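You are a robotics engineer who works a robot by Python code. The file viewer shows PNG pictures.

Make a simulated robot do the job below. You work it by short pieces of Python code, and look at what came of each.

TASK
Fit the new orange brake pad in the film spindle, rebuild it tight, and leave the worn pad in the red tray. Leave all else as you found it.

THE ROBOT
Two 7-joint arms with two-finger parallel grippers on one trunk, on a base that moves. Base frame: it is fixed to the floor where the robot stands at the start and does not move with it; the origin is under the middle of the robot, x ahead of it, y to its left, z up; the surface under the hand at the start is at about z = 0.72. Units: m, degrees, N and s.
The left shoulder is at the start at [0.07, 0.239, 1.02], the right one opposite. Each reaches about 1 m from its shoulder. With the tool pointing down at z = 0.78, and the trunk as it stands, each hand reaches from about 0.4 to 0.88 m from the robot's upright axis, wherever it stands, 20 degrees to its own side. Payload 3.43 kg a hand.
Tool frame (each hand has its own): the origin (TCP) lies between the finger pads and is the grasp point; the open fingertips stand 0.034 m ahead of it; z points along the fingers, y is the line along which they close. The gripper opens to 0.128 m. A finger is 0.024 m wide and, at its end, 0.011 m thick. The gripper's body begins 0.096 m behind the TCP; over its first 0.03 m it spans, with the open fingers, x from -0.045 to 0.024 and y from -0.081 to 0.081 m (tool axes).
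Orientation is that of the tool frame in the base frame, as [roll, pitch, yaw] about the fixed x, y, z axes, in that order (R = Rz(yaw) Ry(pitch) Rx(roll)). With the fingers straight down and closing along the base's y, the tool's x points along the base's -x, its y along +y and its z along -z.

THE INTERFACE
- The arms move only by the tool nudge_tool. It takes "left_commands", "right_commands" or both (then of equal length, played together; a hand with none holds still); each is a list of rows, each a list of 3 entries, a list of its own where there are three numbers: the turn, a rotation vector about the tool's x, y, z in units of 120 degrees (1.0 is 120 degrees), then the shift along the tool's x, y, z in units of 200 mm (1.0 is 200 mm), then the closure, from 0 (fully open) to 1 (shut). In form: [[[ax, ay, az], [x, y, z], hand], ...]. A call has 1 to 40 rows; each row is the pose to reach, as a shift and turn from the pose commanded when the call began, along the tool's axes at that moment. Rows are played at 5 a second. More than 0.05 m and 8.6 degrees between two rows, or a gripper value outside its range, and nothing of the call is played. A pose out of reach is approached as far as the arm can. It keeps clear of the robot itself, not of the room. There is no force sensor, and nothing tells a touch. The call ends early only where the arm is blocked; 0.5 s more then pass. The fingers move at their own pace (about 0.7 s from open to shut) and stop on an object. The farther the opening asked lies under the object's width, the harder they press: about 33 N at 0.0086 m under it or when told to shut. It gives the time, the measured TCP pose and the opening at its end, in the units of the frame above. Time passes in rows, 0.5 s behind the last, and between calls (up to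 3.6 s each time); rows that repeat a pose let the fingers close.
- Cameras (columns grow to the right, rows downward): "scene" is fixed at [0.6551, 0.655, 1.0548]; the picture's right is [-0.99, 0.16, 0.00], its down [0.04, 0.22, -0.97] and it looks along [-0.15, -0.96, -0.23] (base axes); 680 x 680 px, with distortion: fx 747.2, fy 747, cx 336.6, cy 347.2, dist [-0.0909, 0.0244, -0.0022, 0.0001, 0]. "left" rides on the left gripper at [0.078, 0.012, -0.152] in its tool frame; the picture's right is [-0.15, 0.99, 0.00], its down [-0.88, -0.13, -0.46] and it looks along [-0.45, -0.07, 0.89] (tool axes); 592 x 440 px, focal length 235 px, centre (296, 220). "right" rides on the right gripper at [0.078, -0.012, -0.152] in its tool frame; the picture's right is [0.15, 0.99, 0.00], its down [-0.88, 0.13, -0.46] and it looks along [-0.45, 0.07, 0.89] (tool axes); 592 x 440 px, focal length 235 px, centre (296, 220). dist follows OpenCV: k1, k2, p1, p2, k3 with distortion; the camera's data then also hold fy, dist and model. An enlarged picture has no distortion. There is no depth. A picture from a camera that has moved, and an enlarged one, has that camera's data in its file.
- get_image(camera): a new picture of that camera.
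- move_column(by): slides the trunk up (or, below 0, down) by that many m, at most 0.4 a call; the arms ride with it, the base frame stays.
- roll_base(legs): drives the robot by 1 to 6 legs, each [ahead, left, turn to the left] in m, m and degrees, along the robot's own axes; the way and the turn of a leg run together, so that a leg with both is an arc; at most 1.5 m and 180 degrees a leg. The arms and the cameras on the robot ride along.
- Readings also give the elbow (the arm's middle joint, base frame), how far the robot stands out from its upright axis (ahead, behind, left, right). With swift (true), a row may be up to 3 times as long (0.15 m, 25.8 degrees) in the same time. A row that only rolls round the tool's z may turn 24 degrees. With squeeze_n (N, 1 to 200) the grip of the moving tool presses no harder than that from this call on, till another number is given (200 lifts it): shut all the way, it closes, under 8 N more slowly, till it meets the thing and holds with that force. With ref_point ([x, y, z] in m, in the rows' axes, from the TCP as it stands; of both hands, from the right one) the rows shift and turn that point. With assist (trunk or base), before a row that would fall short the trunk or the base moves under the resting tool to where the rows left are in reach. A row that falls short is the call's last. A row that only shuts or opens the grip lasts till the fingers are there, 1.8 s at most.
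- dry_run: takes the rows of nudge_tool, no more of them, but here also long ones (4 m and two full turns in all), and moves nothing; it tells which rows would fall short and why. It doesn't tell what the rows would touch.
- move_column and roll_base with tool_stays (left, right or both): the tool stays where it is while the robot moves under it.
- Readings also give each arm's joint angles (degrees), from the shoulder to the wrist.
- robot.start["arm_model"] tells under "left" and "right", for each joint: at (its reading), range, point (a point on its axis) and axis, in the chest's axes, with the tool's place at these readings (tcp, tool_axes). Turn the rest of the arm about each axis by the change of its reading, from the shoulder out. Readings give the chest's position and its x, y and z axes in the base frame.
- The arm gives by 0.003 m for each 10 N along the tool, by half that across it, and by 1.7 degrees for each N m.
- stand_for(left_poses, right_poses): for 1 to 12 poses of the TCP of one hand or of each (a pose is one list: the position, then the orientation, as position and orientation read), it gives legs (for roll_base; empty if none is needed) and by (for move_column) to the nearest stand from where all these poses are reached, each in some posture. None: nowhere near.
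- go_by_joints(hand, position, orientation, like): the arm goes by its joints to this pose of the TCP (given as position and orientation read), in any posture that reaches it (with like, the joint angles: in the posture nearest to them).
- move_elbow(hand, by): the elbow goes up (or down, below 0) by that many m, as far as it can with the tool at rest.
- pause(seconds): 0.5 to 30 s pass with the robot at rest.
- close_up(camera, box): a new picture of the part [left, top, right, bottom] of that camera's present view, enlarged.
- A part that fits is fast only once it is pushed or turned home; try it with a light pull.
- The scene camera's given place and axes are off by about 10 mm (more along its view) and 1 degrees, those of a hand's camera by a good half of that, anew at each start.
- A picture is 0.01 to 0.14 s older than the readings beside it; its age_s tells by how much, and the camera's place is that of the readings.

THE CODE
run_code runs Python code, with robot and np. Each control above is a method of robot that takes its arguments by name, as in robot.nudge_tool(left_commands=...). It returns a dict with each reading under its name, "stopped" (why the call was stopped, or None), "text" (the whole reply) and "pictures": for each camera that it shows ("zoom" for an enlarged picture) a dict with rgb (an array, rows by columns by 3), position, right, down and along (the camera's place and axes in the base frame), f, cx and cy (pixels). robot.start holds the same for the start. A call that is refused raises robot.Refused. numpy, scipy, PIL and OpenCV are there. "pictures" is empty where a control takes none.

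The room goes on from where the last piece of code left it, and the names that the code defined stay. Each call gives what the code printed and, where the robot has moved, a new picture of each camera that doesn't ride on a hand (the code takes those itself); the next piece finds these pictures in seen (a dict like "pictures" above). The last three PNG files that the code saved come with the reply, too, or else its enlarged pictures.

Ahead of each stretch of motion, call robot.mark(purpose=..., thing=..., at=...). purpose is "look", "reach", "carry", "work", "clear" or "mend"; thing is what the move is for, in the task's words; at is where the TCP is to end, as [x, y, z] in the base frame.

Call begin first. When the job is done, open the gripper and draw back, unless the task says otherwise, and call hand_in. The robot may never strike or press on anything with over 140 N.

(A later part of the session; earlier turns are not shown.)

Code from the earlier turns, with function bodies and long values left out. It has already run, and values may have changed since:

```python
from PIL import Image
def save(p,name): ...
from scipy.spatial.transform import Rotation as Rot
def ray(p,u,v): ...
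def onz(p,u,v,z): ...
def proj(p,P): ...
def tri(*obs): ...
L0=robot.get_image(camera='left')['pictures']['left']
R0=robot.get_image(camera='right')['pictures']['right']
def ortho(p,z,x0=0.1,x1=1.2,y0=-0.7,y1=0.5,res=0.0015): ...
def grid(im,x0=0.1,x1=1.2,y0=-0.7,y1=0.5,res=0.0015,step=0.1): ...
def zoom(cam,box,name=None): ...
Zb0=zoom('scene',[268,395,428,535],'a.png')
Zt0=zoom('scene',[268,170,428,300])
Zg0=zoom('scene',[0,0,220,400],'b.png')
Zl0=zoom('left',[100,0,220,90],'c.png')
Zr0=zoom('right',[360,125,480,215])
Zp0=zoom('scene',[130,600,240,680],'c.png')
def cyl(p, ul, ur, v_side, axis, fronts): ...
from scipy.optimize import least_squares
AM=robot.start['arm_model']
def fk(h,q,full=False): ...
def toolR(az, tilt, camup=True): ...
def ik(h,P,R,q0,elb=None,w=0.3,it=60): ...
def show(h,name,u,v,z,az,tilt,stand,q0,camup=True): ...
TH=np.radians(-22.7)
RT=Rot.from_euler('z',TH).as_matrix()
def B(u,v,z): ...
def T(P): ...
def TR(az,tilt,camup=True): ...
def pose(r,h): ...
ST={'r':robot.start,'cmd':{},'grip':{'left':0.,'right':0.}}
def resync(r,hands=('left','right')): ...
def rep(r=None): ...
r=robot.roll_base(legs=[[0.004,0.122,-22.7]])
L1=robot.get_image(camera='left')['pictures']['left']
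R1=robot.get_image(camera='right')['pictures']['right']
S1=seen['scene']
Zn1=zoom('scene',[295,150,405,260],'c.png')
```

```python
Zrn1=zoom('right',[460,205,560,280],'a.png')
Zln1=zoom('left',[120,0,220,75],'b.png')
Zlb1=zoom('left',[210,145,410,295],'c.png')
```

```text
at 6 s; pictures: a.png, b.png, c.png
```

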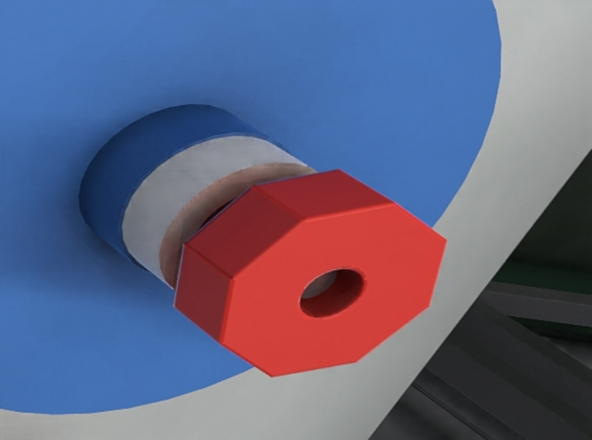

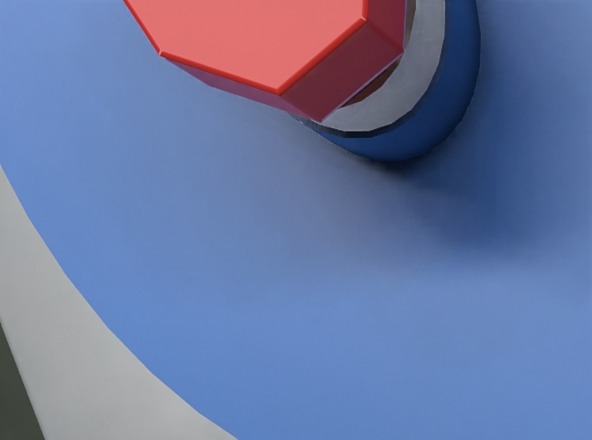

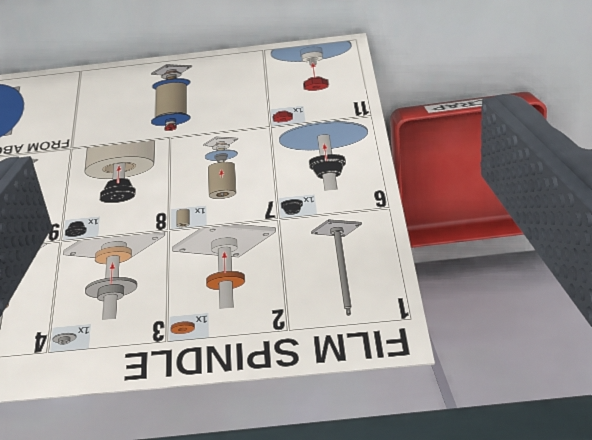

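```python
Zlp1=zoom('left',[350,25,430,85]);Zlr1=zoom('left',[225,45,305,105])
Zrr1=zoom('right',[365,140,445,200]);Zrb1=zoom('right',[285,235,405,325])
Zlb2=zoom('left',[160,150,280,240]);Zlf=zoom('left',[170,170,270,245]);Zlf2=zoom('left',[355,160,455,235])
def mont(ps,name,cols=2):
    ims=[np.asarray(p['rgb']) if isinstance(p,dict) else p for p in ps]
    H=max(i.shape[0] for i in ims);W=max(i.shape[1] for i in ims)
    rows=(len(ims)+cols-1)//cols;M=np.zeros((rows*H,cols*W,3),np.uint8)
    for k,i in enumerate(ims):M[(k//cols)*H:(k//cols)*H+i.shape[0],(k%cols)*W:(k%cols)*W+i.shape[1]]=i
    Image.fromarray(M).save(name)
mont([Zlp1,Zlr1,Zrr1,Zrb1],'a.png')
Zsb=zoom('scene',[130,345,240,455],'b.png')
mont([Zlb2,Zlf,Zlf2],'c.png')
```

```text
at 6 s; pictures: a.png, b.png, c.png
```

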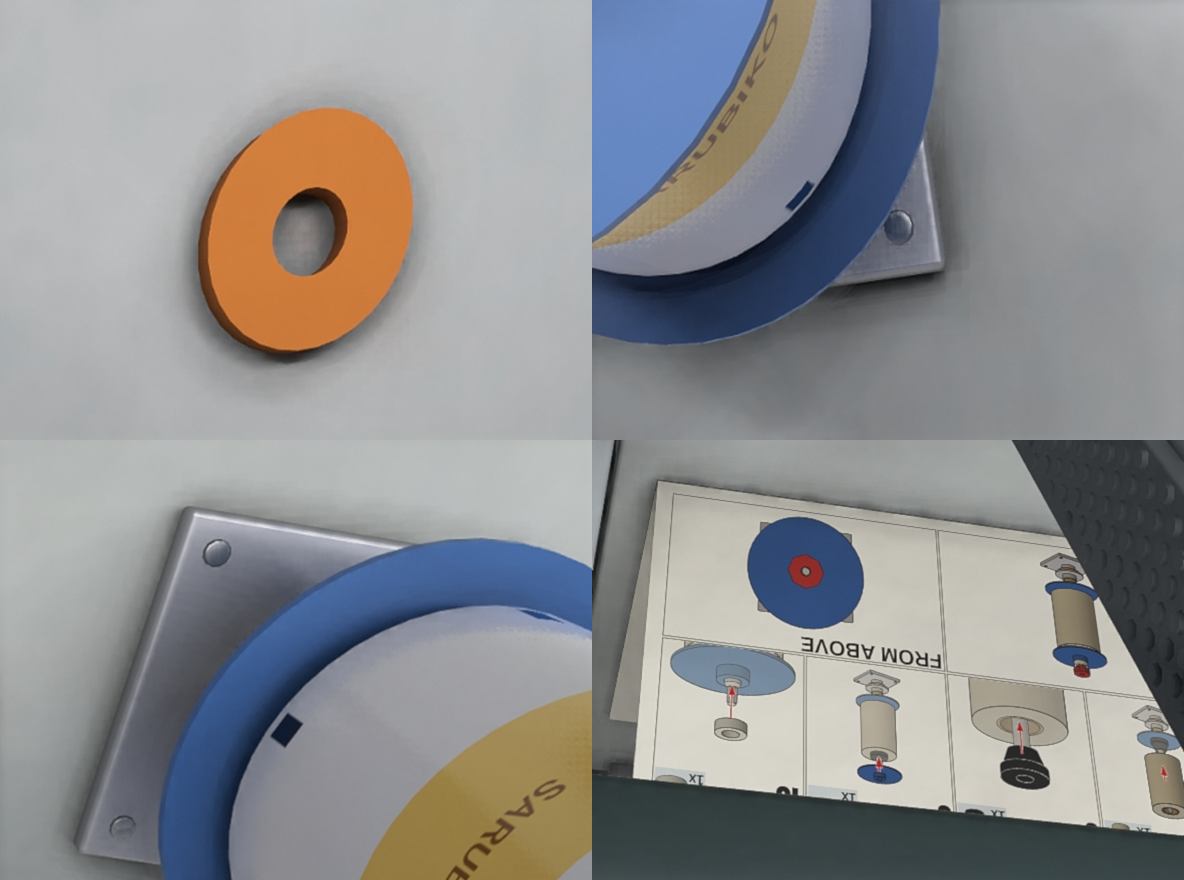

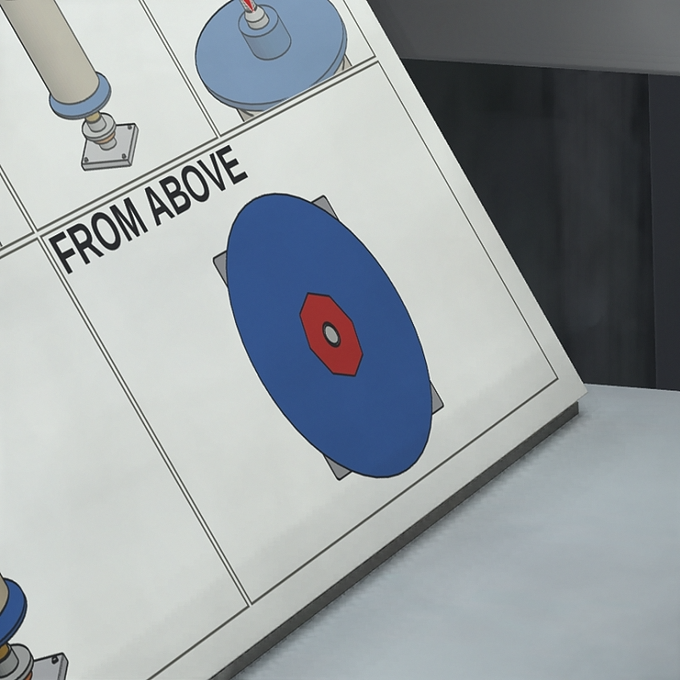

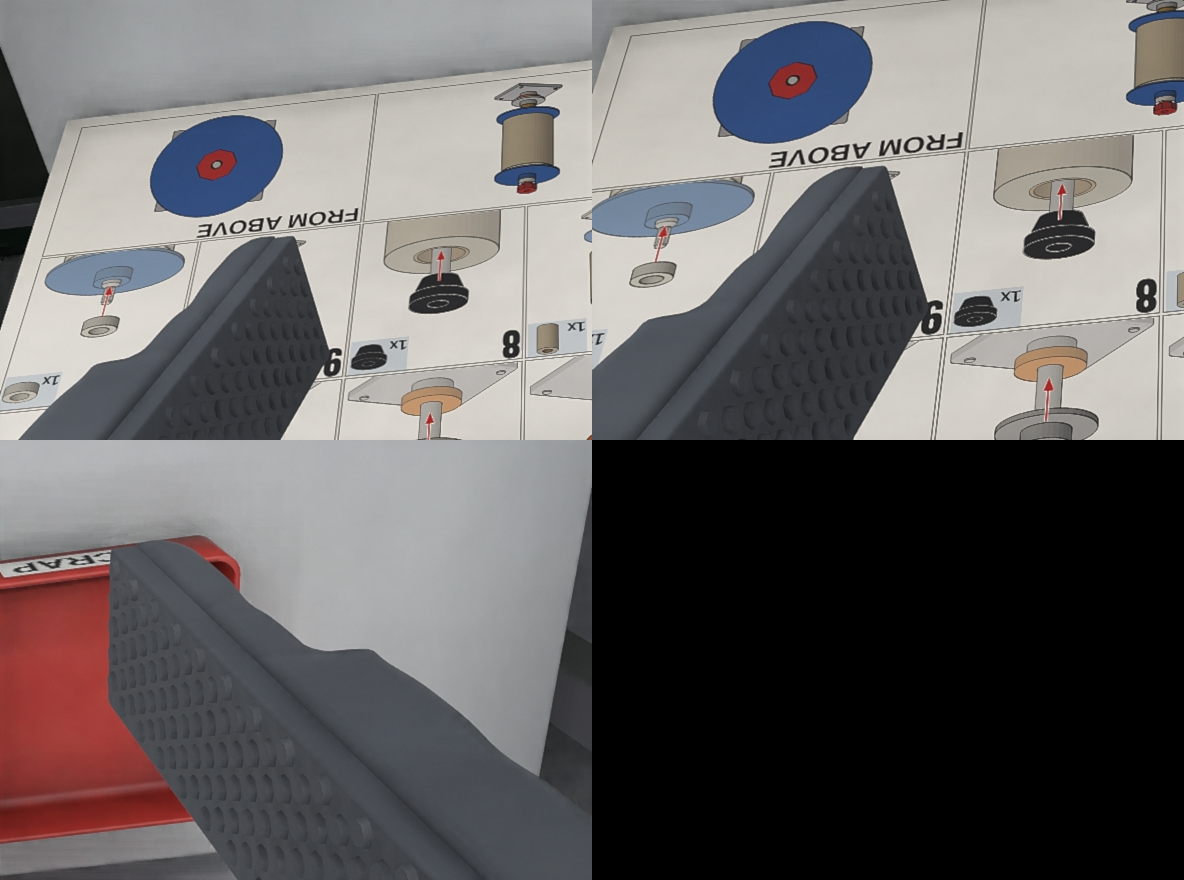

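```python
CAL={'scene':np.zeros(6),'left':np.zeros(6),'right':np.zeros(6)}
def corr(p,cam,c=None):
    c=CAL[cam] if c is None else c
    M=np.stack([p['right'],p['down'],p['along']],1)
    U,_,Vt=np.linalg.svd(M);M=U@Vt
    M2=M@Rot.from_rotvec(c[3:]).as_matrix()
    q=dict(p);q['position']=np.array(p['position'])+M@c[:3];q['right'],q['down'],q['along']=M2.T
    return q
def lite(p): return {k:v for k,v in p.items() if k!='rgb'}
OBS=[]  # (cam,pic,feature,u,v,sigma_px)
def ob(cam,p,f,u,v,s=None): OBS.append((cam,lite(p),f,u,v,s or max(0.6,p['f']*0.0012)))
ob('scene',Zp0,'pad',332,384);ob('left',Zlp1,'pad',310,231);ob('left',L0,'pad',356.6,115.6)
ob('scene',Zb0,'rA',97,472.5);ob('left',Zl0,'rA',340,301);ob('left',Zlr1,'rA',307,227)
ob('scene',Zb0,'rC',543,364.5);ob('right',Zr0,'rC',290,134);ob('right',Zrr1,'rC',217,112)
ob('scene',Zb0,'rB',479,512.5);ob('right',Zrr1,'rD',122,387);ob('right',Zr0,'rD',82,391,4)
ob('scene',Zsb,'fa',331,333.5);ob('left',Zlb2,'fa',216.5,164.5);ob('right',Zrb1,'fa',214,131);ob('left',L0,'fa',25,181,1);ob('right',R0,'fa',260.5,282.5)
ob('scene',Zsb,'bc',557,379);ob('left',Zlb2,'bc',81,128);ob('right',Zrb1,'bc',81,53.5)
ob('scene',Zsb,'bd',250,604);ob('left',Zlb2,'bd',376.5,94);ob('right',Zrb1,'bd',345,90)
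nutobs=[('right',Zrn1,uv) for uv in [(232,277),(305,218),(392,202),(447,239),(430,305),(355,362),(273,377),(221,343)]]+[('left',Zln1,uv) for uv in [(161,53),(279,94),(365,19)]]+[('scene',Zn1,uv) for uv in [(298,167.5),(407,168),(207,167)]]
for cam,p,uv in nutobs:
    X=onz(p,*uv,1.052) if cam!='scene' else None
    if X is not None: print(cam,X)
print(tri((Zrn1,332,292),(Zn1,330.5,167.5)))
```

```text
right [ 0.5305 -0.1426  1.052 ]
right [ 0.5181 -0.1298  1.052 ]
right [ 0.5181 -0.1127  1.052 ]
right [ 0.5308 -0.0994  1.052 ]
right [ 0.5485 -0.0992  1.052 ]
right [ 0.5614 -0.1123  1.052 ]
right [ 0.5616 -0.1295  1.052 ]
right [ 0.5488 -0.1423  1.052 ]
left [ 0.5375 -0.1419  1.052 ]
left [ 0.5502 -0.1297  1.052 ]
left [ 0.5502 -0.1121  1.052 ]
(array([ 0.5251, -0.1283,  1.0564]), [array([ -8.2, -36.6]), array([-35.3, -29. ])])
at 6 s; pictures: none, as the robot has not moved
```

```python
angs=[-112.5,-157.5,157.5,112.5,67.5,22.5,-22.5,-67.5,-67.5,-22.5,22.5,67.5,112.5,22.5]
for (cam,p,uv),a in zip(nutobs,angs): ob(cam,p,('nut',a),*uv,s=3)
FIX=[] # (cam,pic,world point,u,v,sigma)
def fx(cam,p,tp,loc,u,v,sig_m=0.001):
    X=tp[0]+tp[1]@np.array(loc);dist=(X-p['position'])@p['along']
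    FIX.append((cam,lite(p),X,u,v,p['f']*sig_m/dist))
tl=pose(ST['r'],'left');tr_=pose(ST['r'],'right')
for loc,p,uv in [((0.011,-0.064,0.034),Zlf,(293,167)),((-0.011,-0.064,0.034),Zlf,(336,308)),((0.011,0.064,0.034),Zlf2,(112,108)),((-0.011,0.064,0.034),Zlf2,(109,260))]:
    fx('left',p,tl,loc,*uv); print(proj(p,tl[0]+tl[1]@np.array(loc)),uv)
Zrf=zoom('right',[140,160,240,235]);Zrf2=zoom('right',[330,185,430,260])
Zsf=zoom('scene',[60,0,190,110]);Zsf2=zoom('scene',[380,40,490,150])
mont([Zrf,Zrf2],'a.png');mont([Zsf,Zsf2],'b.png')
```

```text
[[295.5633 190.7963]] (293, 167)
[[337.7924 322.56  ]] (336, 308)
[[100.0943 124.9509]] (112, 108)
[[100.5789 268.7064]] (109, 260)
at 6 s; pictures: a.png, b.png
```

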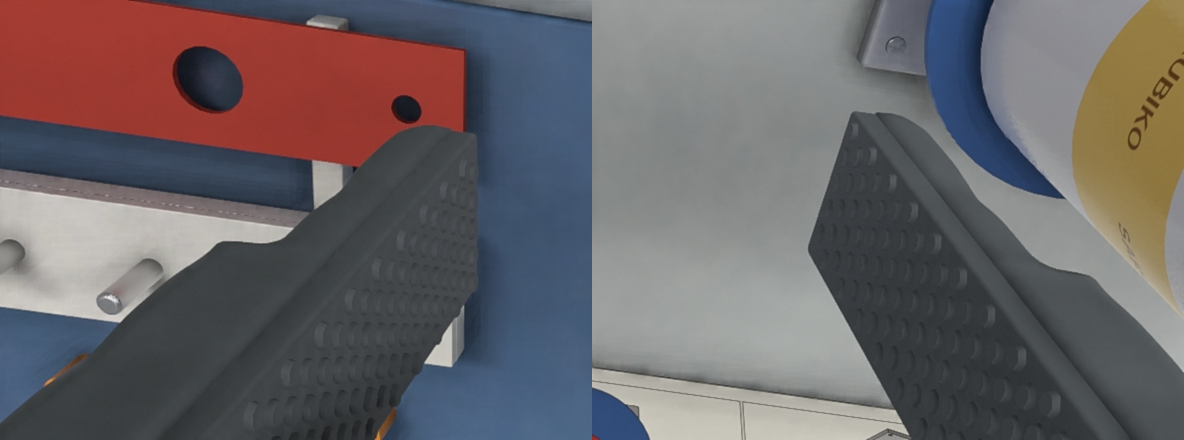

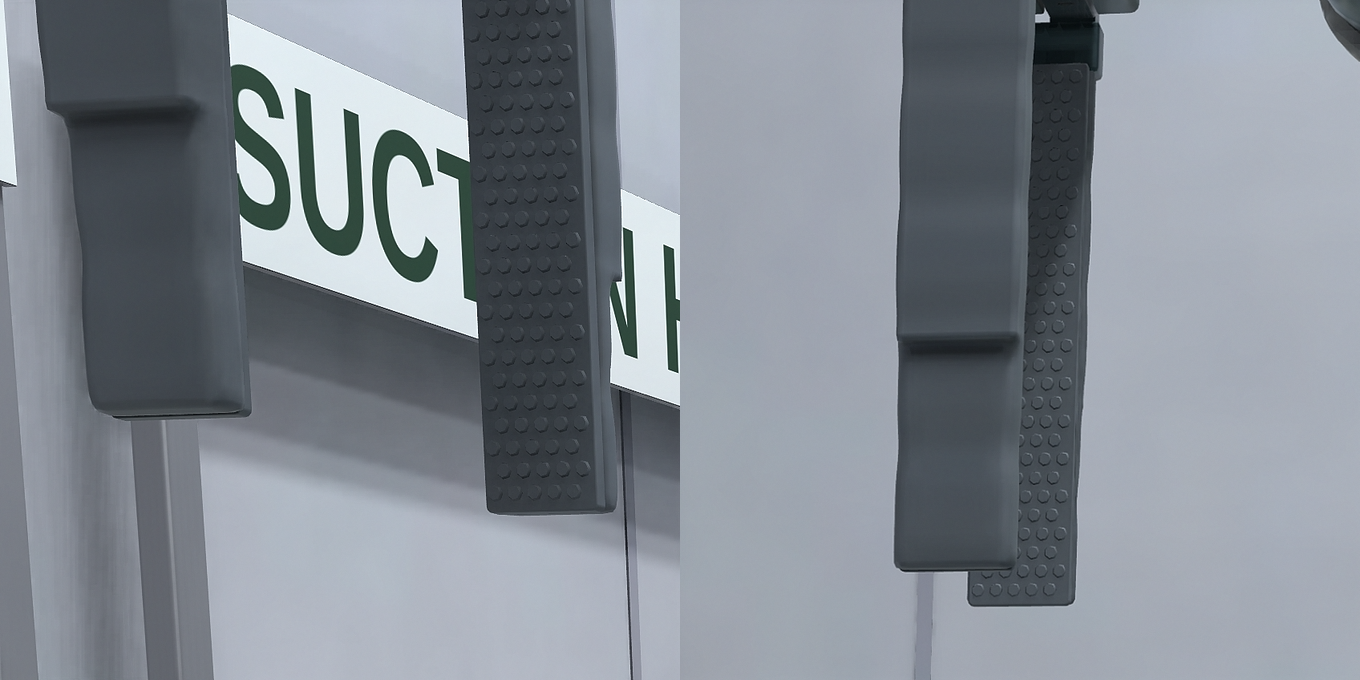

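```python
FIX=[]
def fx(cam,p,tp,sx,sy,w,u,v,sig_m=0.0006):
    dist=(tp[0]-p['position'])@p['along']
    FIX.append((cam,lite(p),tp,sx,sy,w,u,v,p['f']*sig_m/dist))
for sx,sy,p,uv in [(1,-1,Zlf,(293,167)),(-1,-1,Zlf,(336,308)),(1,1,Zlf2,(112,108)),(-1,1,Zlf2,(109,260))]: fx('left',p,tl,sx,sy,0.128,*uv)
for sx,sy,p,uv in [(1,-1,Zrf,(476,134)),(-1,-1,Zrf,(477,287)),(1,1,Zrf2,(262,113)),(-1,1,Zrf2,(216,249))]: fx('right',p,tr_,sx,sy,0.128,*uv)
fx('scene',Zsf,tl,-1,-1,0.128,487,513);fx('scene',Zsf,tl,1,-1,0.128,600,513)
fx('scene',Zsf2,tr_,-1,-1,0.128,288,605);fx('scene',Zsf2,tr_,1,-1,0.128,392,605)
fx('scene',Zg0,pose(robot.start,'left'),1,-1,0.128,272,580,0.001)
FEAT={}
def BA(verbose=True):
    names=[]
    for o in OBS:
        if isinstance(o[2],str) and o[2] not in names and o[2] not in('rA','rB','rC','rD'): names.append(o[2])
    for n in names:
        if n not in FEAT: FEAT[n]=tri(*[(corr(o[1],o[0]),o[3],o[4]) for o in OBS if o[2]==n])[0]
    x0=np.r_[CAL['scene'],CAL['left'],CAL['right'],FEAT.get('_g',[0.527,-0.12,1.052,0.023,0,0.712,0.068,-22.7,0.011,0.0005,0.034,0,0]),np.concatenate([FEAT[n] for n in names])]
    def unpack(x):
        return {'scene':x[:6],'left':x[6:12],'right':x[12:18]},x[18:31],{n:x[31+3*i:34+3*i] for i,n in enumerate(names)}
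    def pt(f,g,F):
        if isinstance(f,tuple):
            a=np.radians(f[1]+g[4]);return np.array([g[0]+g[11]+g[3]*np.cos(a),g[1]+g[12]+g[3]*np.sin(a),g[2]])
        if f in('rA','rB','rC','rD'):
            a=np.radians(g[7]+{'rA':45,'rB':135,'rC':-135,'rD':-45}[f]);return np.array([g[0]+g[6]*np.cos(a),g[1]+g[6]*np.sin(a),g[5]])
        return F[f]
    def res(x):
        C,g,F=unpack(x);out=[]
        for cam,p,f,u,v,s in OBS: out+=list((proj(corr(p,cam,C[cam]),pt(f,g,F))[0]-[u,v])/s)
        for cam,p,tp,sx,sy,w,u,v,s in FIX: out+=list((proj(corr(p,cam,C[cam]),tp[0]+tp[1]@np.array([sx*g[8],sy*(w/2+g[9]),g[10]]))[0]-[u,v])/s)
        out+=list(C['scene']/[.01,.01,.02,.017,.017,.017])+list(C['left']/[.005,.005,.008,.01,.01,.01])+list(C['right']/[.005,.005,.008,.01,.01,.01])
        out+=[(g[8]-0.0115)/0.001,(g[9]-0.0005)/0.0007,(g[10]-0.034)/0.001,g[11]/0.0002,g[12]/0.0002]
        return np.array(out)
    s=least_squares(res,x0,loss='soft_l1',x_scale='jac');C,g,F=unpack(s.x)
    CAL.update(C);FEAT.update(F);FEAT['_g']=g
    cov=np.linalg.pinv(s.jac.T@s.jac);sd=np.sqrt(np.diag(cov))
    if verbose:
        for c in C: print(c,np.round(C[c][:3]*1e3,1),np.round(np.degrees(C[c][3:]),2))
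        print('g',g,'\nsd',sd[18:31]);print('axis T',T([g[0],g[1],g[2]]))
        for n in names: print(n,T(F[n]))
        rr=s.fun[:2*(len(OBS)+len(FIX))].reshape(-1,2);print('rms',np.sqrt((rr**2).mean()))
        for o,e in zip(OBS+FIX,rr):
            if np.abs(e).max()>2: print('  big',o[0],o[2] if len(o)==6 else 'fix',np.round(e,1))
BA()
```

```text
scene [-6.9 -8.8 25.5] [ 0.25 -0.25 -0.35]
left [-1.3  3.1 -0.2] [ 0.2   0.19 -0.8 ]
right [ 0.4 -3.9 -1.8] [-0.12  0.03  0.17]
g [  0.5318  -0.1249   1.0579   0.0229   0.4929   0.7301   0.0678 -21.9725   0.0119   0.0008   0.0341  -0.       0.0001] 
sd [0.0005 0.0005 0.0011 0.0002 0.5087 0.0013 0.0003 0.3422 0.0002 0.0003 0.001  0.0002 0.0003]
axis T [0.5388 0.09   1.0579]
pad [0.5825 0.4081 0.7293]
fa [ 0.799  -0.0536  0.7639]
bc [ 0.7801 -0.1337  0.7305]
bd [0.7803 0.027  0.731 ]
rms 0.4762658075773304
  big right rC [2.1 0.1]
at 6 s; pictures: none, as the robot has not moved
```

```python
ax=FEAT['_g'][:2].copy()
cb,ct,cn,cp=[corr(p,'scene') for p in (Zb0,Zt0,Zn1,Zp0)]
def pr(n,o): print('%-6s D %.4f off %.4f z'%(n,o[0],o[1]),np.array(o[2]))
pr('boss',cyl(cb,253,407,420,ax,[450]));pr('worn',cyl(cb,219,441,372,ax,[413]));pr('disc',cyl(cb,175,487,318,ax,[393,374]))
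pr('hub',cyl(cb,253,410,265,ax,[342,290]));pr('brass',cyl(cb,265,398,245,ax,[288,236]));pr('lfl',cyl(cb,35,631,125,ax,[236,220]))
pr('roll',cyl(cb,94,573,70,ax,[150]));pr('roll',cyl(ct,88,590,376,ax,[395]));pr('cone',cyl(ct,214,464,360,ax,[381]))
pr('ufl',cyl(ct,24,654,310,ax,[344,326]));pr('uhub',cyl(cn,205,449,430,ax,[480,391]));pr('white',cyl(cn,212,445,350,ax,[388,315]))
pr('collar',cyl(cn,250,408,280,ax,[306,258]));pr('nut',cyl(cn,193,468,200,ax,[256,167]))
pr('pad',cyl(cp,80,581,395,FEAT['pad'][:2],[620,543]));pr('hole',cyl(cp,240,425,385,FEAT['pad'][:2],[439]))
cl=corr(L1,'left');cz=corr(Zlb1,'left');cr=corr(R1,'right');cs=corr(S1,'scene')
for n,p,uv,z in [('trayNR',cz,(392,112),0.745),('trayNL',cz,(548,102),0.745),('trayFR',cz,(413,247),0.745),('boardL',cz,(366,34),0.722),('edgeL',cl,(486,0),0.72),('edgeL',cl,(447,215),0.72),('cornerR',cr,(319,66),0.72),('edgeR',cr,(285,300),0.72),('front',cr,(591,115),0.72),('cornerRs',cs,(530,432),0.72)]:
    print(n,T(onz(p,*uv,z)))
print('board top', [ (np.round(T(X),3),e) for X,e in [tri((cs,124,229),(corr(L1,'left'),131,294))]])
print('tray', [ (np.round(T(X),3),e) for X,e in [tri((cz,397,121),(corr(L0,'left'),248.5,255))]])
```

```text
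boss   D 0.0399 off -0.0002 z [0.7296]
worn   D 0.0573 off -0.0001 z [0.7433]
disc   D 0.0801 off -0.0002 z [0.7535 0.7585]
hub    D 0.0402 off -0.0002 z [0.7588 0.7726]
brass  D 0.0340 off -0.0002 z [0.7719 0.7857]
lfl    D 0.1504 off -0.0002 z [0.8069 0.8108]
roll   D 0.1206 off -0.0003 z [0.8228]
roll   D 0.1201 off -0.0002 z [0.9929]
cone   D 0.0599 off -0.0002 z [0.9933]
ufl    D 0.1498 off -0.0001 z [1.0052 1.009 ]
uhub   D 0.0401 off -0.0002 z [1.009  1.0231]
white  D 0.0382 off -0.0004 z [1.0235 1.035 ]
collar D 0.0258 off -0.0003 z [1.0362 1.0438]
nut    D 0.0447 off -0.0005 z [1.0443 1.058 ]
pad    D 0.0576 off 0.0001 z [0.7194 0.7292]
hole   D 0.0213 off 0.0002 z [0.7296]
trayNR [0.8438 0.2949 0.745 ]
trayNL [0.8503 0.4301 0.745 ]
trayFR [0.9821 0.3115 0.745 ]
boardL [0.7787 0.2781 0.722 ]
edgeL [0.5093 0.5884 0.72  ]
edgeL [0.9815 0.5932 0.72  ]
cornerR [ 0.3434 -0.1705  0.72  ]
edgeR [ 1.0077 -0.1488  0.72  ]
front [0.3365 0.4554 0.72  ]
cornerRs [ 0.3403 -0.1655  0.72  ]
board top [(array([ 0.939, -0.163,  0.983]), [array([-1.1, -0.3]), array([-0.6, -0.7])])]
tray [(array([0.848, 0.298, 0.761]), [array([1.5, 0.8]), array([-0.6, -0.6])])]
at 6 s; pictures: none, as the robot has not moved
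```

```python
from scipy.spatial.transform import Slerp
def Rdown(yaw):  # base-frame yaw as in the readings
    return Rot.from_euler('xyz',[180,0,yaw],degrees=True).as_matrix()
def G(w): return float(np.clip(1-w/0.128,0,1))
def plan(h,wps,v=0.2,wv=40.,acc=0.35,blend=0.04,start=None,g0=None):
    """wps: dicts P,R,(g),(v),(b),(turn: rotvec in base, deg, for long turns). Returns list of (P,R,g) at 5 Hz."""
    P0,R0=start or ST['cmd'][h];g=ST['grip'][h] if g0 is None else g0
    Ps=[np.array(P0)];Rs=[R0];gs=[g];vs=[];bs=[0];rv=[]
    for w in wps:
        Ps.append(np.array(w.get('P',Ps[-1]),float))
        if 'turn' in w: t=np.radians(w['turn']);Rn=Rot.from_rotvec(t).as_matrix()@Rs[-1]
        else: Rn=w.get('R',Rs[-1]);t=Rot.from_matrix(Rn@Rs[-1].T).as_rotvec()
        Rs.append(Rn);rv.append(t);gs.append(w.get('g',gs[-1]));vs.append(w.get('v',v));bs.append(w.get('b',blend))
    n=len(wps)
    def at(s):
        i=min(int(s),n-1);f=s-i
        return Ps[i]+(Ps[i+1]-Ps[i])*f,Rot.from_rotvec(rv[i]*f).as_matrix()@Rs[i],gs[i]+(gs[i+1]-gs[i])*f
    Ls=[max(np.linalg.norm(Ps[i+1]-Ps[i]),np.degrees(np.linalg.norm(rv[i]))/wv*v,1e-5) for i in range(n)]
    S=[];N=60
    fr=[0]+[min(bs[i],0.5*Ls[i-1],0.5*Ls[i]) for i in range(1,n)]+[0]
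    for i in range(n):
        a=i+fr[i]/Ls[i];b=i+1-fr[i+1]/Ls[i]
        for s in np.linspace(a,b,N): S.append(at(min(s,n))+(vs[i],))
        if i<n-1 and fr[i+1]>0:
            A=at(b);M=at(i+1);C=at(i+1+fr[i+1]/Ls[i+1])
            ra=Rot.from_matrix(A[1]@M[1].T).as_rotvec();rc=Rot.from_matrix(C[1]@M[1].T).as_rotvec()
            for t in np.linspace(0,1,30)[1:-1]:
                k=np.array([(1-t)**2,2*t*(1-t),t*t])
                S.append((k[0]*A[0]+k[1]*M[0]+k[2]*C[0],Rot.from_rotvec(k[0]*ra+k[2]*rc).as_matrix()@M[1],k@[A[2],M[2],C[2]],vs[i]*(1-t)+vs[i+1]*t))
    P=np.array([s[0] for s in S]);RR=Rot.from_matrix(np.array([s[1] for s in S]));gg=np.array([s[2] for s in S]);vm=np.array([s[3] for s in S])
    dp=np.linalg.norm(np.diff(P,axis=0),axis=1);da=np.degrees((RR[1:]*RR[:-1].inv()).magnitude())
    ds=np.maximum(np.maximum(dp,da/wv*v),1e-9)
    sp=np.minimum(vm,v*1.0001+0*vm) if False else vm.copy()
    sp[:-1]=np.minimum(sp[:-1],np.where(da>1e-9,ds/np.maximum(da,1e-9)*wv,9));sp[0]=0;sp[-1]=0
    for i in range(1,len(sp)): sp[i]=min(sp[i],np.sqrt(sp[i-1]**2+2*acc*ds[i-1]))
    for i in range(len(sp)-2,-1,-1): sp[i]=min(sp[i],np.sqrt(sp[i+1]**2+2*acc*ds[i]))
    t=np.r_[0,np.cumsum(2*ds/np.maximum(sp[1:]+sp[:-1],1e-6))]
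    m=max(1,int(np.ceil(t[-1]/0.2)));tt=np.arange(1,m+1)/m*t[-1];tt[-1]=t[-1]
    sl=Slerp(t,RR)(np.clip(tt,t[0],t[-1])).as_matrix()
    return [(np.array([np.interp(x,t,P[:,k]) for k in range(3)]),sl[j],float(np.interp(x,t,gg))) for j,x in enumerate(tt)]
def rows(h,tr,base=None):
    P0,R0=base or ST['cmd'][h]
    return [[(np.degrees(Rot.from_matrix(R0.T@R).as_rotvec())/120).tolist(),(R0.T@(P-P0)/0.2).tolist(),float(np.clip(g,0,1))] for P,R,g in tr]
def dry(left=None,right=None):
    kw={}
    for h,tr in (('left',left),('right',right)):
        if tr:
            st=int(np.ceil(len(tr)/40));tr=tr[::-1][::st][::-1];kw[h+'_commands']=rows(h,tr)
    if len(kw)==2:
        n=max(len(x) for x in kw.values())
        for k in kw: kw[k]=kw[k]+[kw[k][-1]]*(n-len(kw[k]))
    r=robot.dry_run(**kw);print(r['text']);return r
def run(left=None,right=None,quiet=False,**kw):
    trs={h:list(tr) for h,tr in (('left',left),('right',right)) if tr}
    n=max(len(t) for t in trs.values())
    for h in trs: trs[h]+= [trs[h][-1]]*(n-len(trs[h]))
    k=int(np.ceil(n/40));cuts=np.linspace(0,n,k+1).astype(int)
    for a,b in zip(cuts[:-1],cuts[1:]):
        r=robot.nudge_tool(**{h+'_commands':rows(h,t[a:b]) for h,t in trs.items()},**kw)
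        ST['r']=r
        for h,t in trs.items(): ST['cmd'][h]=(t[b-1][0],t[b-1][1]);ST['grip'][h]=t[b-1][2]
        if r['stopped']:
            print('STOPPED',r['text']);rep();resync(r,list(trs));return r
    if not quiet: rep()
    return r
def hold(h,g=None,n=1,tr=None):
    P,R,g0=tr[-1] if tr else ST['cmd'][h]+(ST['grip'][h],)
    return [(P,R,g0 if g is None else g)]*n
def simq(h,tr,q=None,every=5):
    r=ST['r'];C=np.array(r['chest position']);A=np.array(r['chest axes']).T;q=r[h+'_joint angles'] if q is None else q
    for i,(P,R,g) in enumerate(tr):
        q,err,mar,pts=ik(h,A.T@(P-C),A.T@R,q,it=12)
        if i%every==0 or i==len(tr)-1: print(i,np.round(T(P),3),'err %.3f mar %.0f'%(err,mar),np.round(q),np.round(T(C+A@pts[3]),2))
    return q
AX=FEAT['_g'][:2].copy()
def A(z): return np.array([AX[0],AX[1],z])
yaw0=ST['r']['left_orientation'][2]
tr=plan('left',[dict(P=A(1.115),turn=[0,0,-89.5-yaw0],g=G(0.066))],wv=42)
print(len(tr));simq('left',tr);d=dry(left=tr);print({k:v for k,v in d.items() if k!='text'})
```

```text
33
0 [0.717 0.189 1.175] err 0.000 mar 7 [  98.    7.  -74.   53.   86. -108.   44.] [0.47 0.39 1.31]
5 [0.692 0.175 1.166] err 0.000 mar 18 [106.  10. -94.  62. 104. -97.  15.] [0.46 0.41 1.36]
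10 [0.662 0.158 1.156] err 0.000 mar 21 [107.  12. -95.  70. 106. -94. -20.] [0.45 0.42 1.36]
15 [0.632 0.141 1.146] err 0.000 mar 23 [107.  12. -95.  77. 106. -92. -55.] [0.45 0.43 1.36]
20 [0.602 0.125 1.136] err 0.000 mar 24 [106.  13. -94.  83. 106. -91. -91.] [0.45 0.43 1.36]
25 [0.572 0.108 1.126] err 0.000 mar 25 [ 105.   12.  -93.   89.  105.  -90. -126.] [0.46 0.43 1.35]
30 [0.543 0.092 1.116] err 0.000 mar 12 [ 103.   11.  -90.   93.  103.  -92. -160.] [0.46 0.42 1.33]
32 [0.539 0.09  1.115] err 0.000 mar 7 [ 102.   11.  -89.   94.  102.  -93. -165.] [0.46 0.42 1.33]
left hand would fall short: row 24, 25, 26, 27, 28, 29 (row 24: joint 3, 7 at its end (1 is at the shoulder); short by 0.002 m and 43.0 degrees; another posture of the arm reaches the last pose; with assist the robot looks for a place from which the rows are in reach)
{'stopped': None, 'left hand would fall short': 'row 24, 25, 26, 27, 28, 29 (row 24: joint 3, 7 at its end (1 is at the shoulder); short by 0.002 m and 43.0 degrees; another posture of the arm reaches the last pose; with assist the robot looks for a place from which the rows are in reach)', 'pictures': {}}
at 6 s; pictures: scene
```

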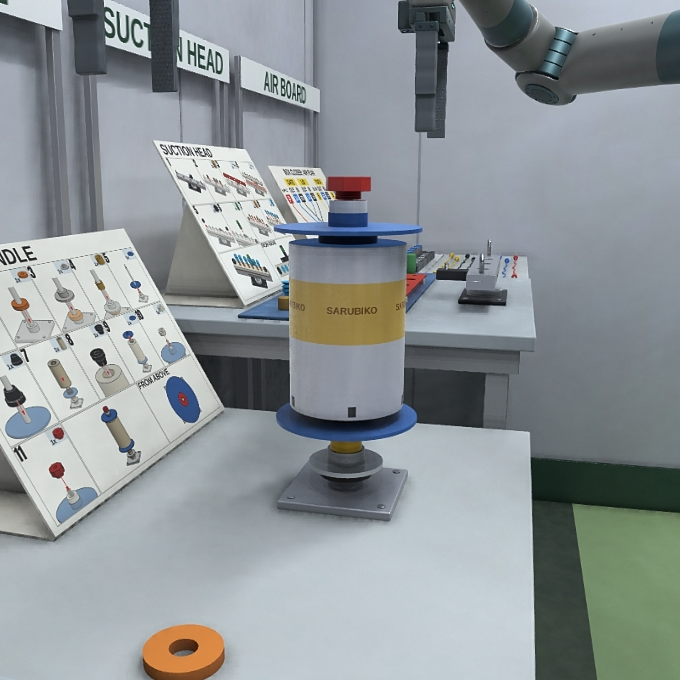

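```python
for y in [-44.5,0.5,45.5]:
    tr=plan('left',[dict(P=A(1.115),turn=[0,0,y-yaw0],g=G(0.066)),dict(P=A(1.074))],wv=42)
    print(y,len(tr));dry(left=tr)
    for stroke in [225,270,315]:
        t2=plan('left',[dict(turn=[0,0,stroke])],wv=110,start=tr[-1][:2]);print('  stroke',stroke,end=' ');dry(left=tr[::2]+t2)
```

```text
-44.5 28
left hand would fall short: row 24, 25, 26, 27, 28 (row 24: joint 3, 5, 7 at its end (1 is at the shoulder); short by 0.002 m and 42.0 degrees; another posture of the arm reaches the last pose; with assist the robot looks for a place from which the rows are in reach)
  stroke 225 left hand would fall short: row 13, 14, 15, 16, 17 (row 13: joint 3, 5, 7 at its end (1 is at the shoulder); short by 0.002 m and 34.0 degrees; another posture of the arm reaches the last pose; with assist the robot looks for a place from which the rows are in reach)
  stroke 270 left hand would fall short: row 13, 14, 15, 16, 17 (row 13: joint 3, 5, 7 at its end (1 is at the shoulder); short by 0.002 m and 34.0 degrees; another posture of the arm reaches the last pose; with assist the robot looks for a place from which the rows are in reach)
  stroke 315 left hand would fall short: row 13, 14, 15, 16, 17 (row 13: joint 3, 5, 7 at its end (1 is at the shoulder); short by 0.002 m and 34.0 degrees; another posture of the arm reaches the last pose; with assist the robot looks for a place from which the rows are in reach)
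0.5 23
every row is in reach
  stroke 225 every row is in reach
  stroke 270 every row is in reach
  stroke 315 left hand would fall short: row 28, 29, 30 (row 28: joint 3, 7 at its end (1 is at the shoulder); short by 0.001 m and 17.0 degrees; another posture of the arm reaches the last pose; with assist the robot looks for a place from which the rows are in reach)
45.5 18
every row is in reach
  stroke 225 every row is in reach
  stroke 270 left hand would fall short: row 23, 24, 25 (row 23: joint 3, 7 at its end (1 is at the shoulder); short by 0.002 m and 17.0 degrees; another posture of the arm reaches the last pose; with assist the robot looks for a place from which the rows are in reach)
  stroke 315 left hand would fall short: row 23, 24, 25 (row 23: joint 3, 7 at its end (1 is at the shoulder); short by 0.002 m and 23.0 degrees; another posture of the arm reaches the last pose; with assist the robot looks for a place from which the rows are in reach)
at 6 s; pictures: scene
```

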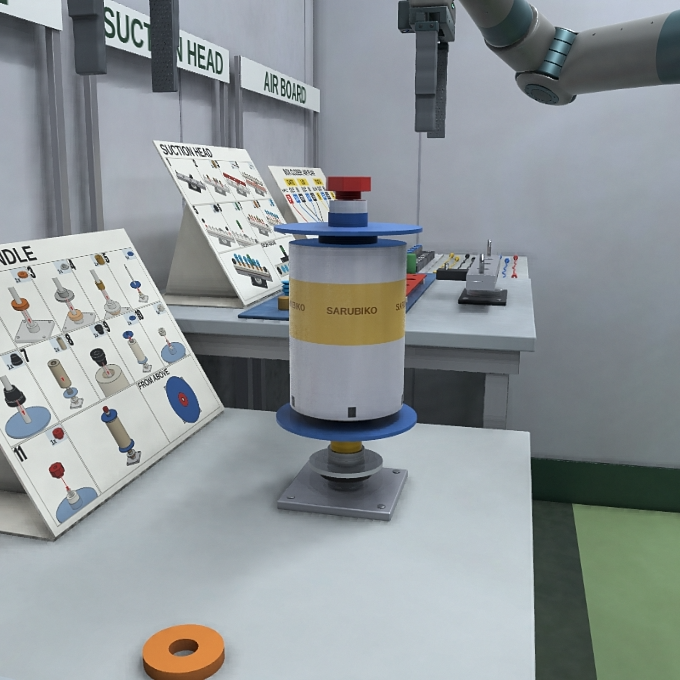

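```python
robot.mark(purpose='reach',thing='red nut of the film spindle',at=A(1.074).tolist())
tr=plan('left',[dict(P=A(1.108),turn=[0,0,0.5-yaw0],g=G(0.066))],wv=42)
r=run(left=tr)
L2=robot.get_image(camera='left')['pictures']['left'];save(L2,'a.png')
Zl2=zoom('left',[220,130,380,250],'b.png')
Zs2=zoom('scene',[285,110,415,240],'c.png')
```

```text
t 11.5 stopped None chest [0.0311, 0.1159, 1.2416] base [0.0242, 0.1183, -21.5]
  left T [0.537  0.0922 1.1088] err mm [-1.8  2.2  0.8] deg [-0.2  0.  -0.2] w 0.0655 q [95.1, 11.5, -80.3, 96.1, 95.8, -99.4, -72.4] elb [0.47 0.42 1.28]
  right T [ 0.4922 -0.1951  1.1478] err mm [-0.3  0.4  0.3] deg [0. 0. 0.] w 0.1281 q [85.7, 55.7, -59.4, 116.7, -79.6, 115.0, -117.3] elb [ 0.32 -0.45  1.24]
at 12 s; pictures: scene, a.png, b.png, c.png
```

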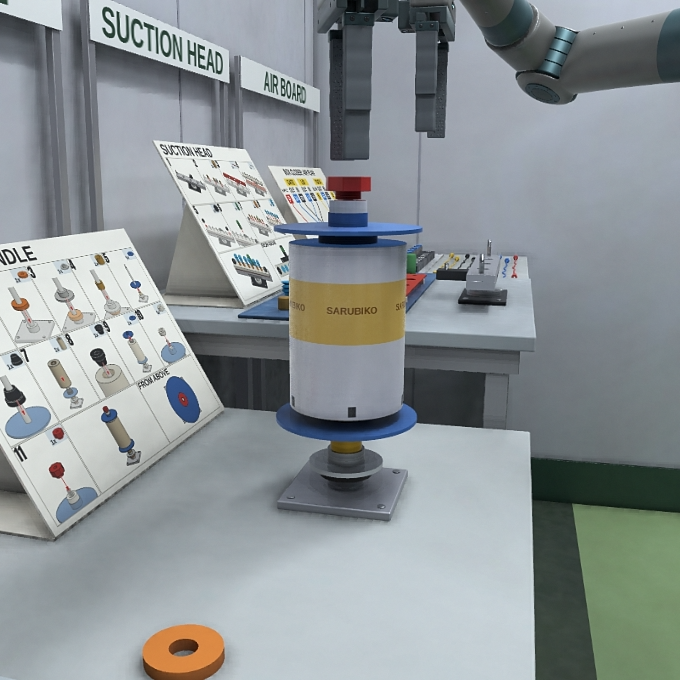

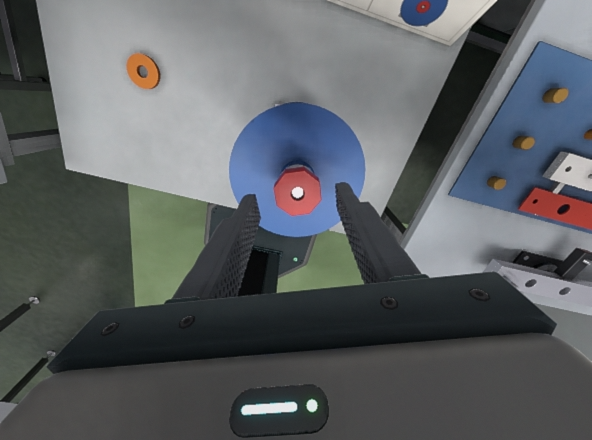

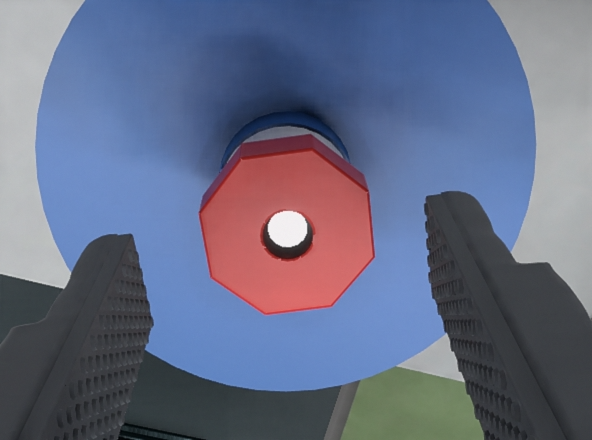

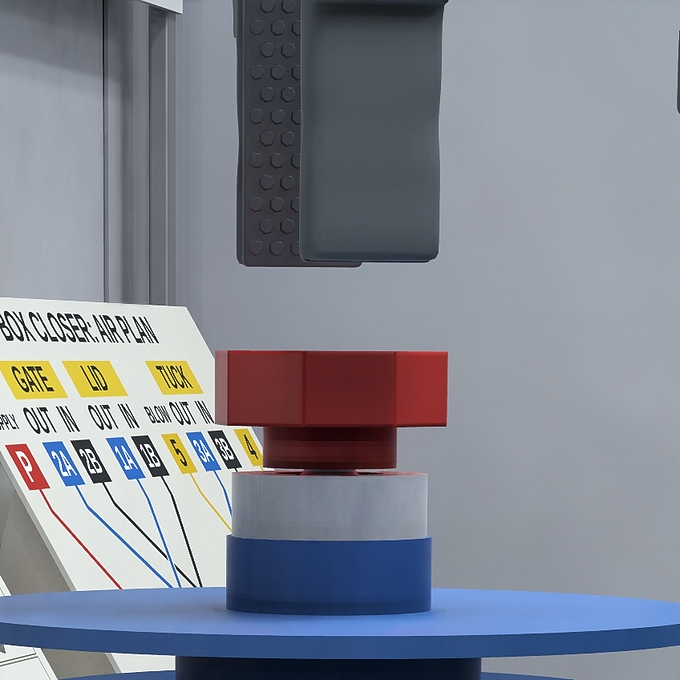

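```python
def rows(h,tr,base=None):
    P0,R0=base or ST['cmd'][h];out=[];prev=np.zeros(3)
    for P,R,g in tr:
        v=Rot.from_matrix(R0.T@R).as_rotvec();a=np.linalg.norm(v)
        if a>1e-6:
            c=[v/a*(a+2*np.pi*k) for k in (-1,0,1)];v=min(c,key=lambda x:np.linalg.norm(x-prev))
        prev=v
        out.append([(np.degrees(v)/120).tolist(),(R0.T@(P-P0)/0.2).tolist(),float(np.clip(g,0,1))])
    return out
for uv,a in zip([(242,158),(313,150),(368,191),(374,256),(332,307),(266,314),(211,277),(200,212)],[22.5,-22.5,-67.5,-112.5,-157.5,157.5,112.5,67.5]): ob('left',Zl2,('nut',a),*uv,s=2)
tl2=pose(ST['r'],'left')
fx('scene',Zs2,tl2,1,1,0.0655,238,266);fx('scene',Zs2,tl2,-1,1,0.0655,361,266)
Za=zoom('left',[100,40,190,107]);Zb=zoom('left',[385,0,475,67])
mont([Za,Zb],'a.png')
print(proj(corr(Za,'left'),FEAT['pad']),proj(corr(Zb,'left'),FEAT['fa']),proj(corr(Zb,'left'),FEAT['bc']))
print(T(onz(corr(Zl2,'left'),287.5,233.5,1.058)),T(A(1.058)))
```

```text
[[269.1865 194.8447]] [[251.5977  31.6741]] [[416.6165 261.3477]]
[0.5367 0.0891 1.058 ] [0.5388 0.09   1.058 ]
at 12 s; pictures: a.png
```

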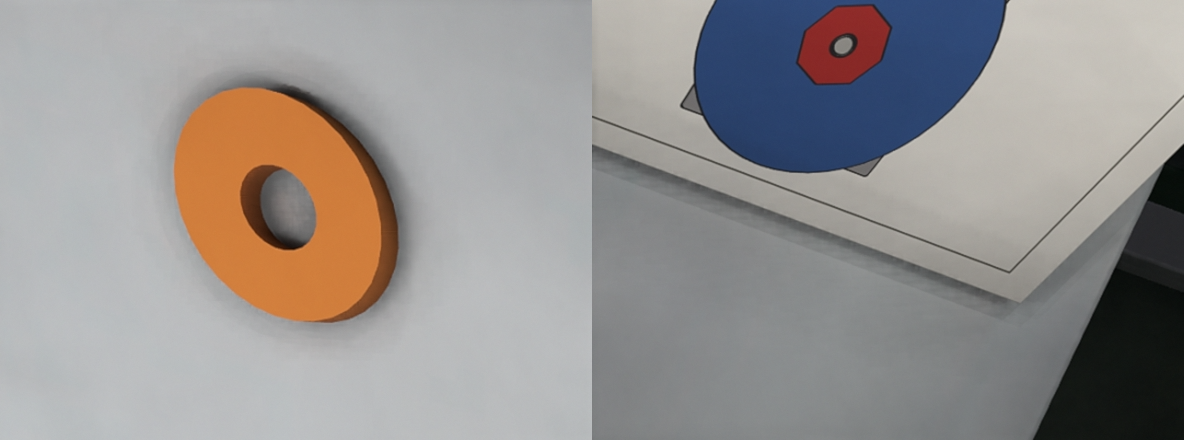

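```python
ob('left',Za,'pad',278,207);ob('left',Zb,'fa',251.5,45);ob('left',Zb,'bc',418,272)
BA()
```

```text
scene [ -3.6 -10.2  24.6] [ 0.17 -0.39 -0.44]
left [-1.5  2.4 -1.8] [ 0.19  0.2  -0.91]
right [ 0.8 -3.8 -3.2] [-0.04 -0.09  0.05]
g [  0.5304  -0.1251   1.0585   0.0228   0.3741   0.7301   0.0677 -22.0355   0.0121   0.0013   0.0341  -0.0001   0.0002] 
sd [0.0003 0.0004 0.0011 0.0001 0.3555 0.0014 0.0003 0.3449 0.0002 0.0003 0.001  0.0002 0.0003]
axis T [0.5376 0.0892 1.0585]
pad [0.5807 0.4076 0.729 ]
fa [ 0.7986 -0.054   0.7637]
bc [ 0.7799 -0.1347  0.73  ]
bd [0.7796 0.0264 0.7303]
rms 0.6102002615222284
  big right rC [ 2.7 -0.6]
  big left fix [0.6 2.2]
at 12 s; pictures: none, as the robot has not moved
```

```python
AX=FEAT['_g'][:2].copy()
resync(ST['r'],['left'])
tr=plan('left',[dict(P=A(1.0745),R=Rdown(0.4),g=G(0.058))],v=0.08,acc=0.2)
tr+=hold('left',1.0,1,tr)
r=run(left=tr)
robot.mark(purpose='work',thing='red nut: unscrew',at=A(1.076).tolist())
tr=plan('left',[dict(P=ST['cmd']['left'][0]+[0,0,0.0005],turn=[0,0,90])],wv=70,acc=0.25)
print(len(tr));r=run(left=tr)
Zs3=zoom('scene',[295,140,405,250],'c.png')
Zl3=zoom('left',[220,150,380,270],'b.png')
```

```text
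t 13.9 stopped None chest [0.0317, 0.1179, 1.2401] base [0.0241, 0.1184, -21.5]
  left T [0.5368 0.0893 1.0736] err mm [-0.8  0.  -0.9] deg [ 0.3  0.3 -0. ] w 0.0443 q [92.3, 11.0, -82.1, 96.3, 93.3, -98.3, -72.2] elb [0.47 0.42 1.26]
  right T [ 0.4917 -0.1954  1.1482] err mm [-0.8  0.1  0.7] deg [0. 0. 0.] w 0.1281 q [85.7, 55.7, -59.5, 116.6, -79.6, 115.0, -117.5] elb [ 0.32 -0.45  1.24]
11
t 16.6 stopped None chest [0.0324, 0.1155, 1.2429] base [0.0242, 0.1183, -21.5]
  left T [0.5403 0.0883 1.0739] err mm [ 2.6 -0.9 -1.1] deg [-0.1  0.3  0.1] w 0.0443 q [94.1, 11.5, -84.5, 96.6, 94.6, -95.5, 17.8] elb [0.47 0.42 1.28]
  right T [ 0.4933 -0.1957  1.1463] err mm [ 0.8 -0.2 -1.2] deg [0. 0. 0.] w 0.1281 q [85.3, 55.8, -59.3, 117.0, -79.7, 114.9, -117.3] elb [ 0.33 -0.45  1.24]
at 17 s; pictures: scene, c.png, b.png
```

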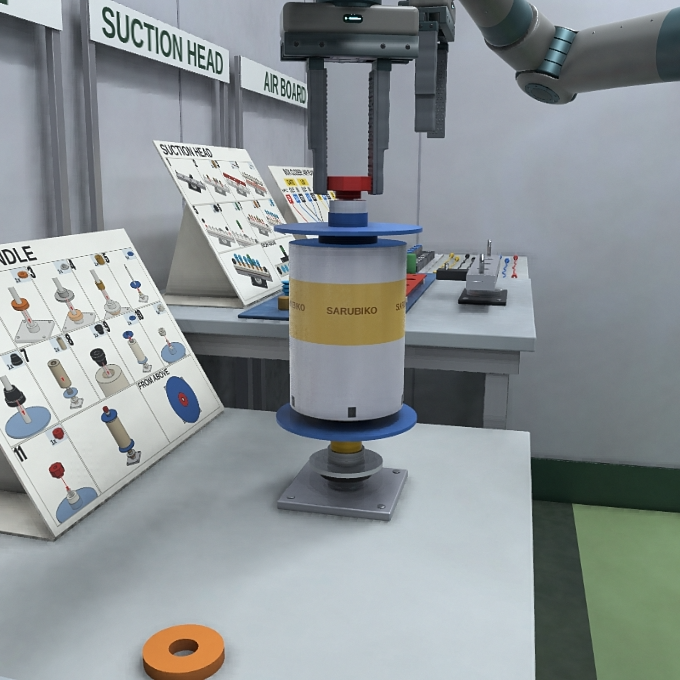

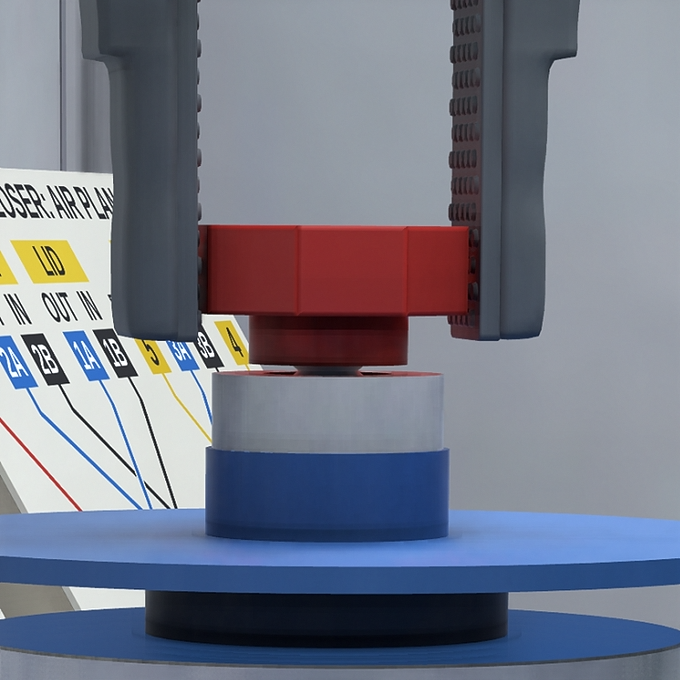

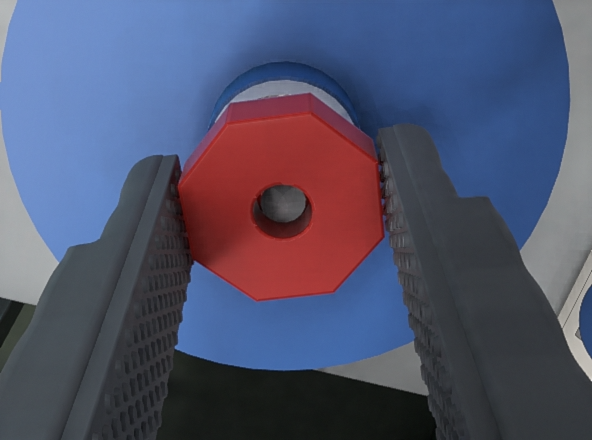

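```python
def nutz(p,u0=None):
    # height of the nut's top edge and the collar's lower edge, from red pixels in a scene zoom
    c=corr(p,'scene');im=np.asarray(p['rgb']).astype(float);red=im[...,0]-(im[...,1]+im[...,2])/2
    u=int(proj(c,A(1.055))[0,0]);col=red[:,u-25:u+25].mean(1)
    i=np.argmax(col>30);hi=col[i+4:i+8].mean();lo=col[max(0,i-8):i-3].mean();th=(hi+lo)/2
    j=i-3+np.argmax(col[i-3:]>th);v=j-1+(th-col[j-1])/(col[j]-col[j-1])
    o,d=ray(c,u,v);D=np.linalg.norm(AX-o[:2]);return o[2]+d[2]/np.linalg.norm(d[:2])*D
print(nutz(Zn1),nutz(Zs2),nutz(Zs3))
tr=plan('left',[dict(P=ST['cmd']['left'][0]+[0,0,0.0015],turn=[0,0,135])],wv=100,acc=0.35)
print(len(tr));r=run(left=tr)
Zs4=zoom('scene',[295,140,405,250],'c.png')
Zl4=zoom('left',[220,150,380,270],'b.png')
print(nutz(Zs4))
```

```text
1.0586481770149387 1.0586612243342879 1.0591107578831527
10
t 19.1 stopped None chest [0.033, 0.1161, 1.2404] base [0.0241, 0.1183, -21.5]
  left T [0.5386 0.0922 1.0758] err mm [ 1.   3.  -0.7] deg [ 0.4 -0.3  0.4] w 0.0443 q [97.8, 11.5, -88.9, 96.8, 97.3, -92.1, 152.9] elb [0.47 0.42 1.3 ]
  right T [ 0.4933 -0.1935  1.1478] err mm [0.8 2.  0.3] deg [-0.1 -0.   0. ] w 0.1281 q [85.6, 55.7, -59.2, 116.8, -79.5, 115.2, -117.3] elb [ 0.33 -0.45  1.24]
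1.059817242770691
at 19 s; pictures: scene, c.png, b.png
```

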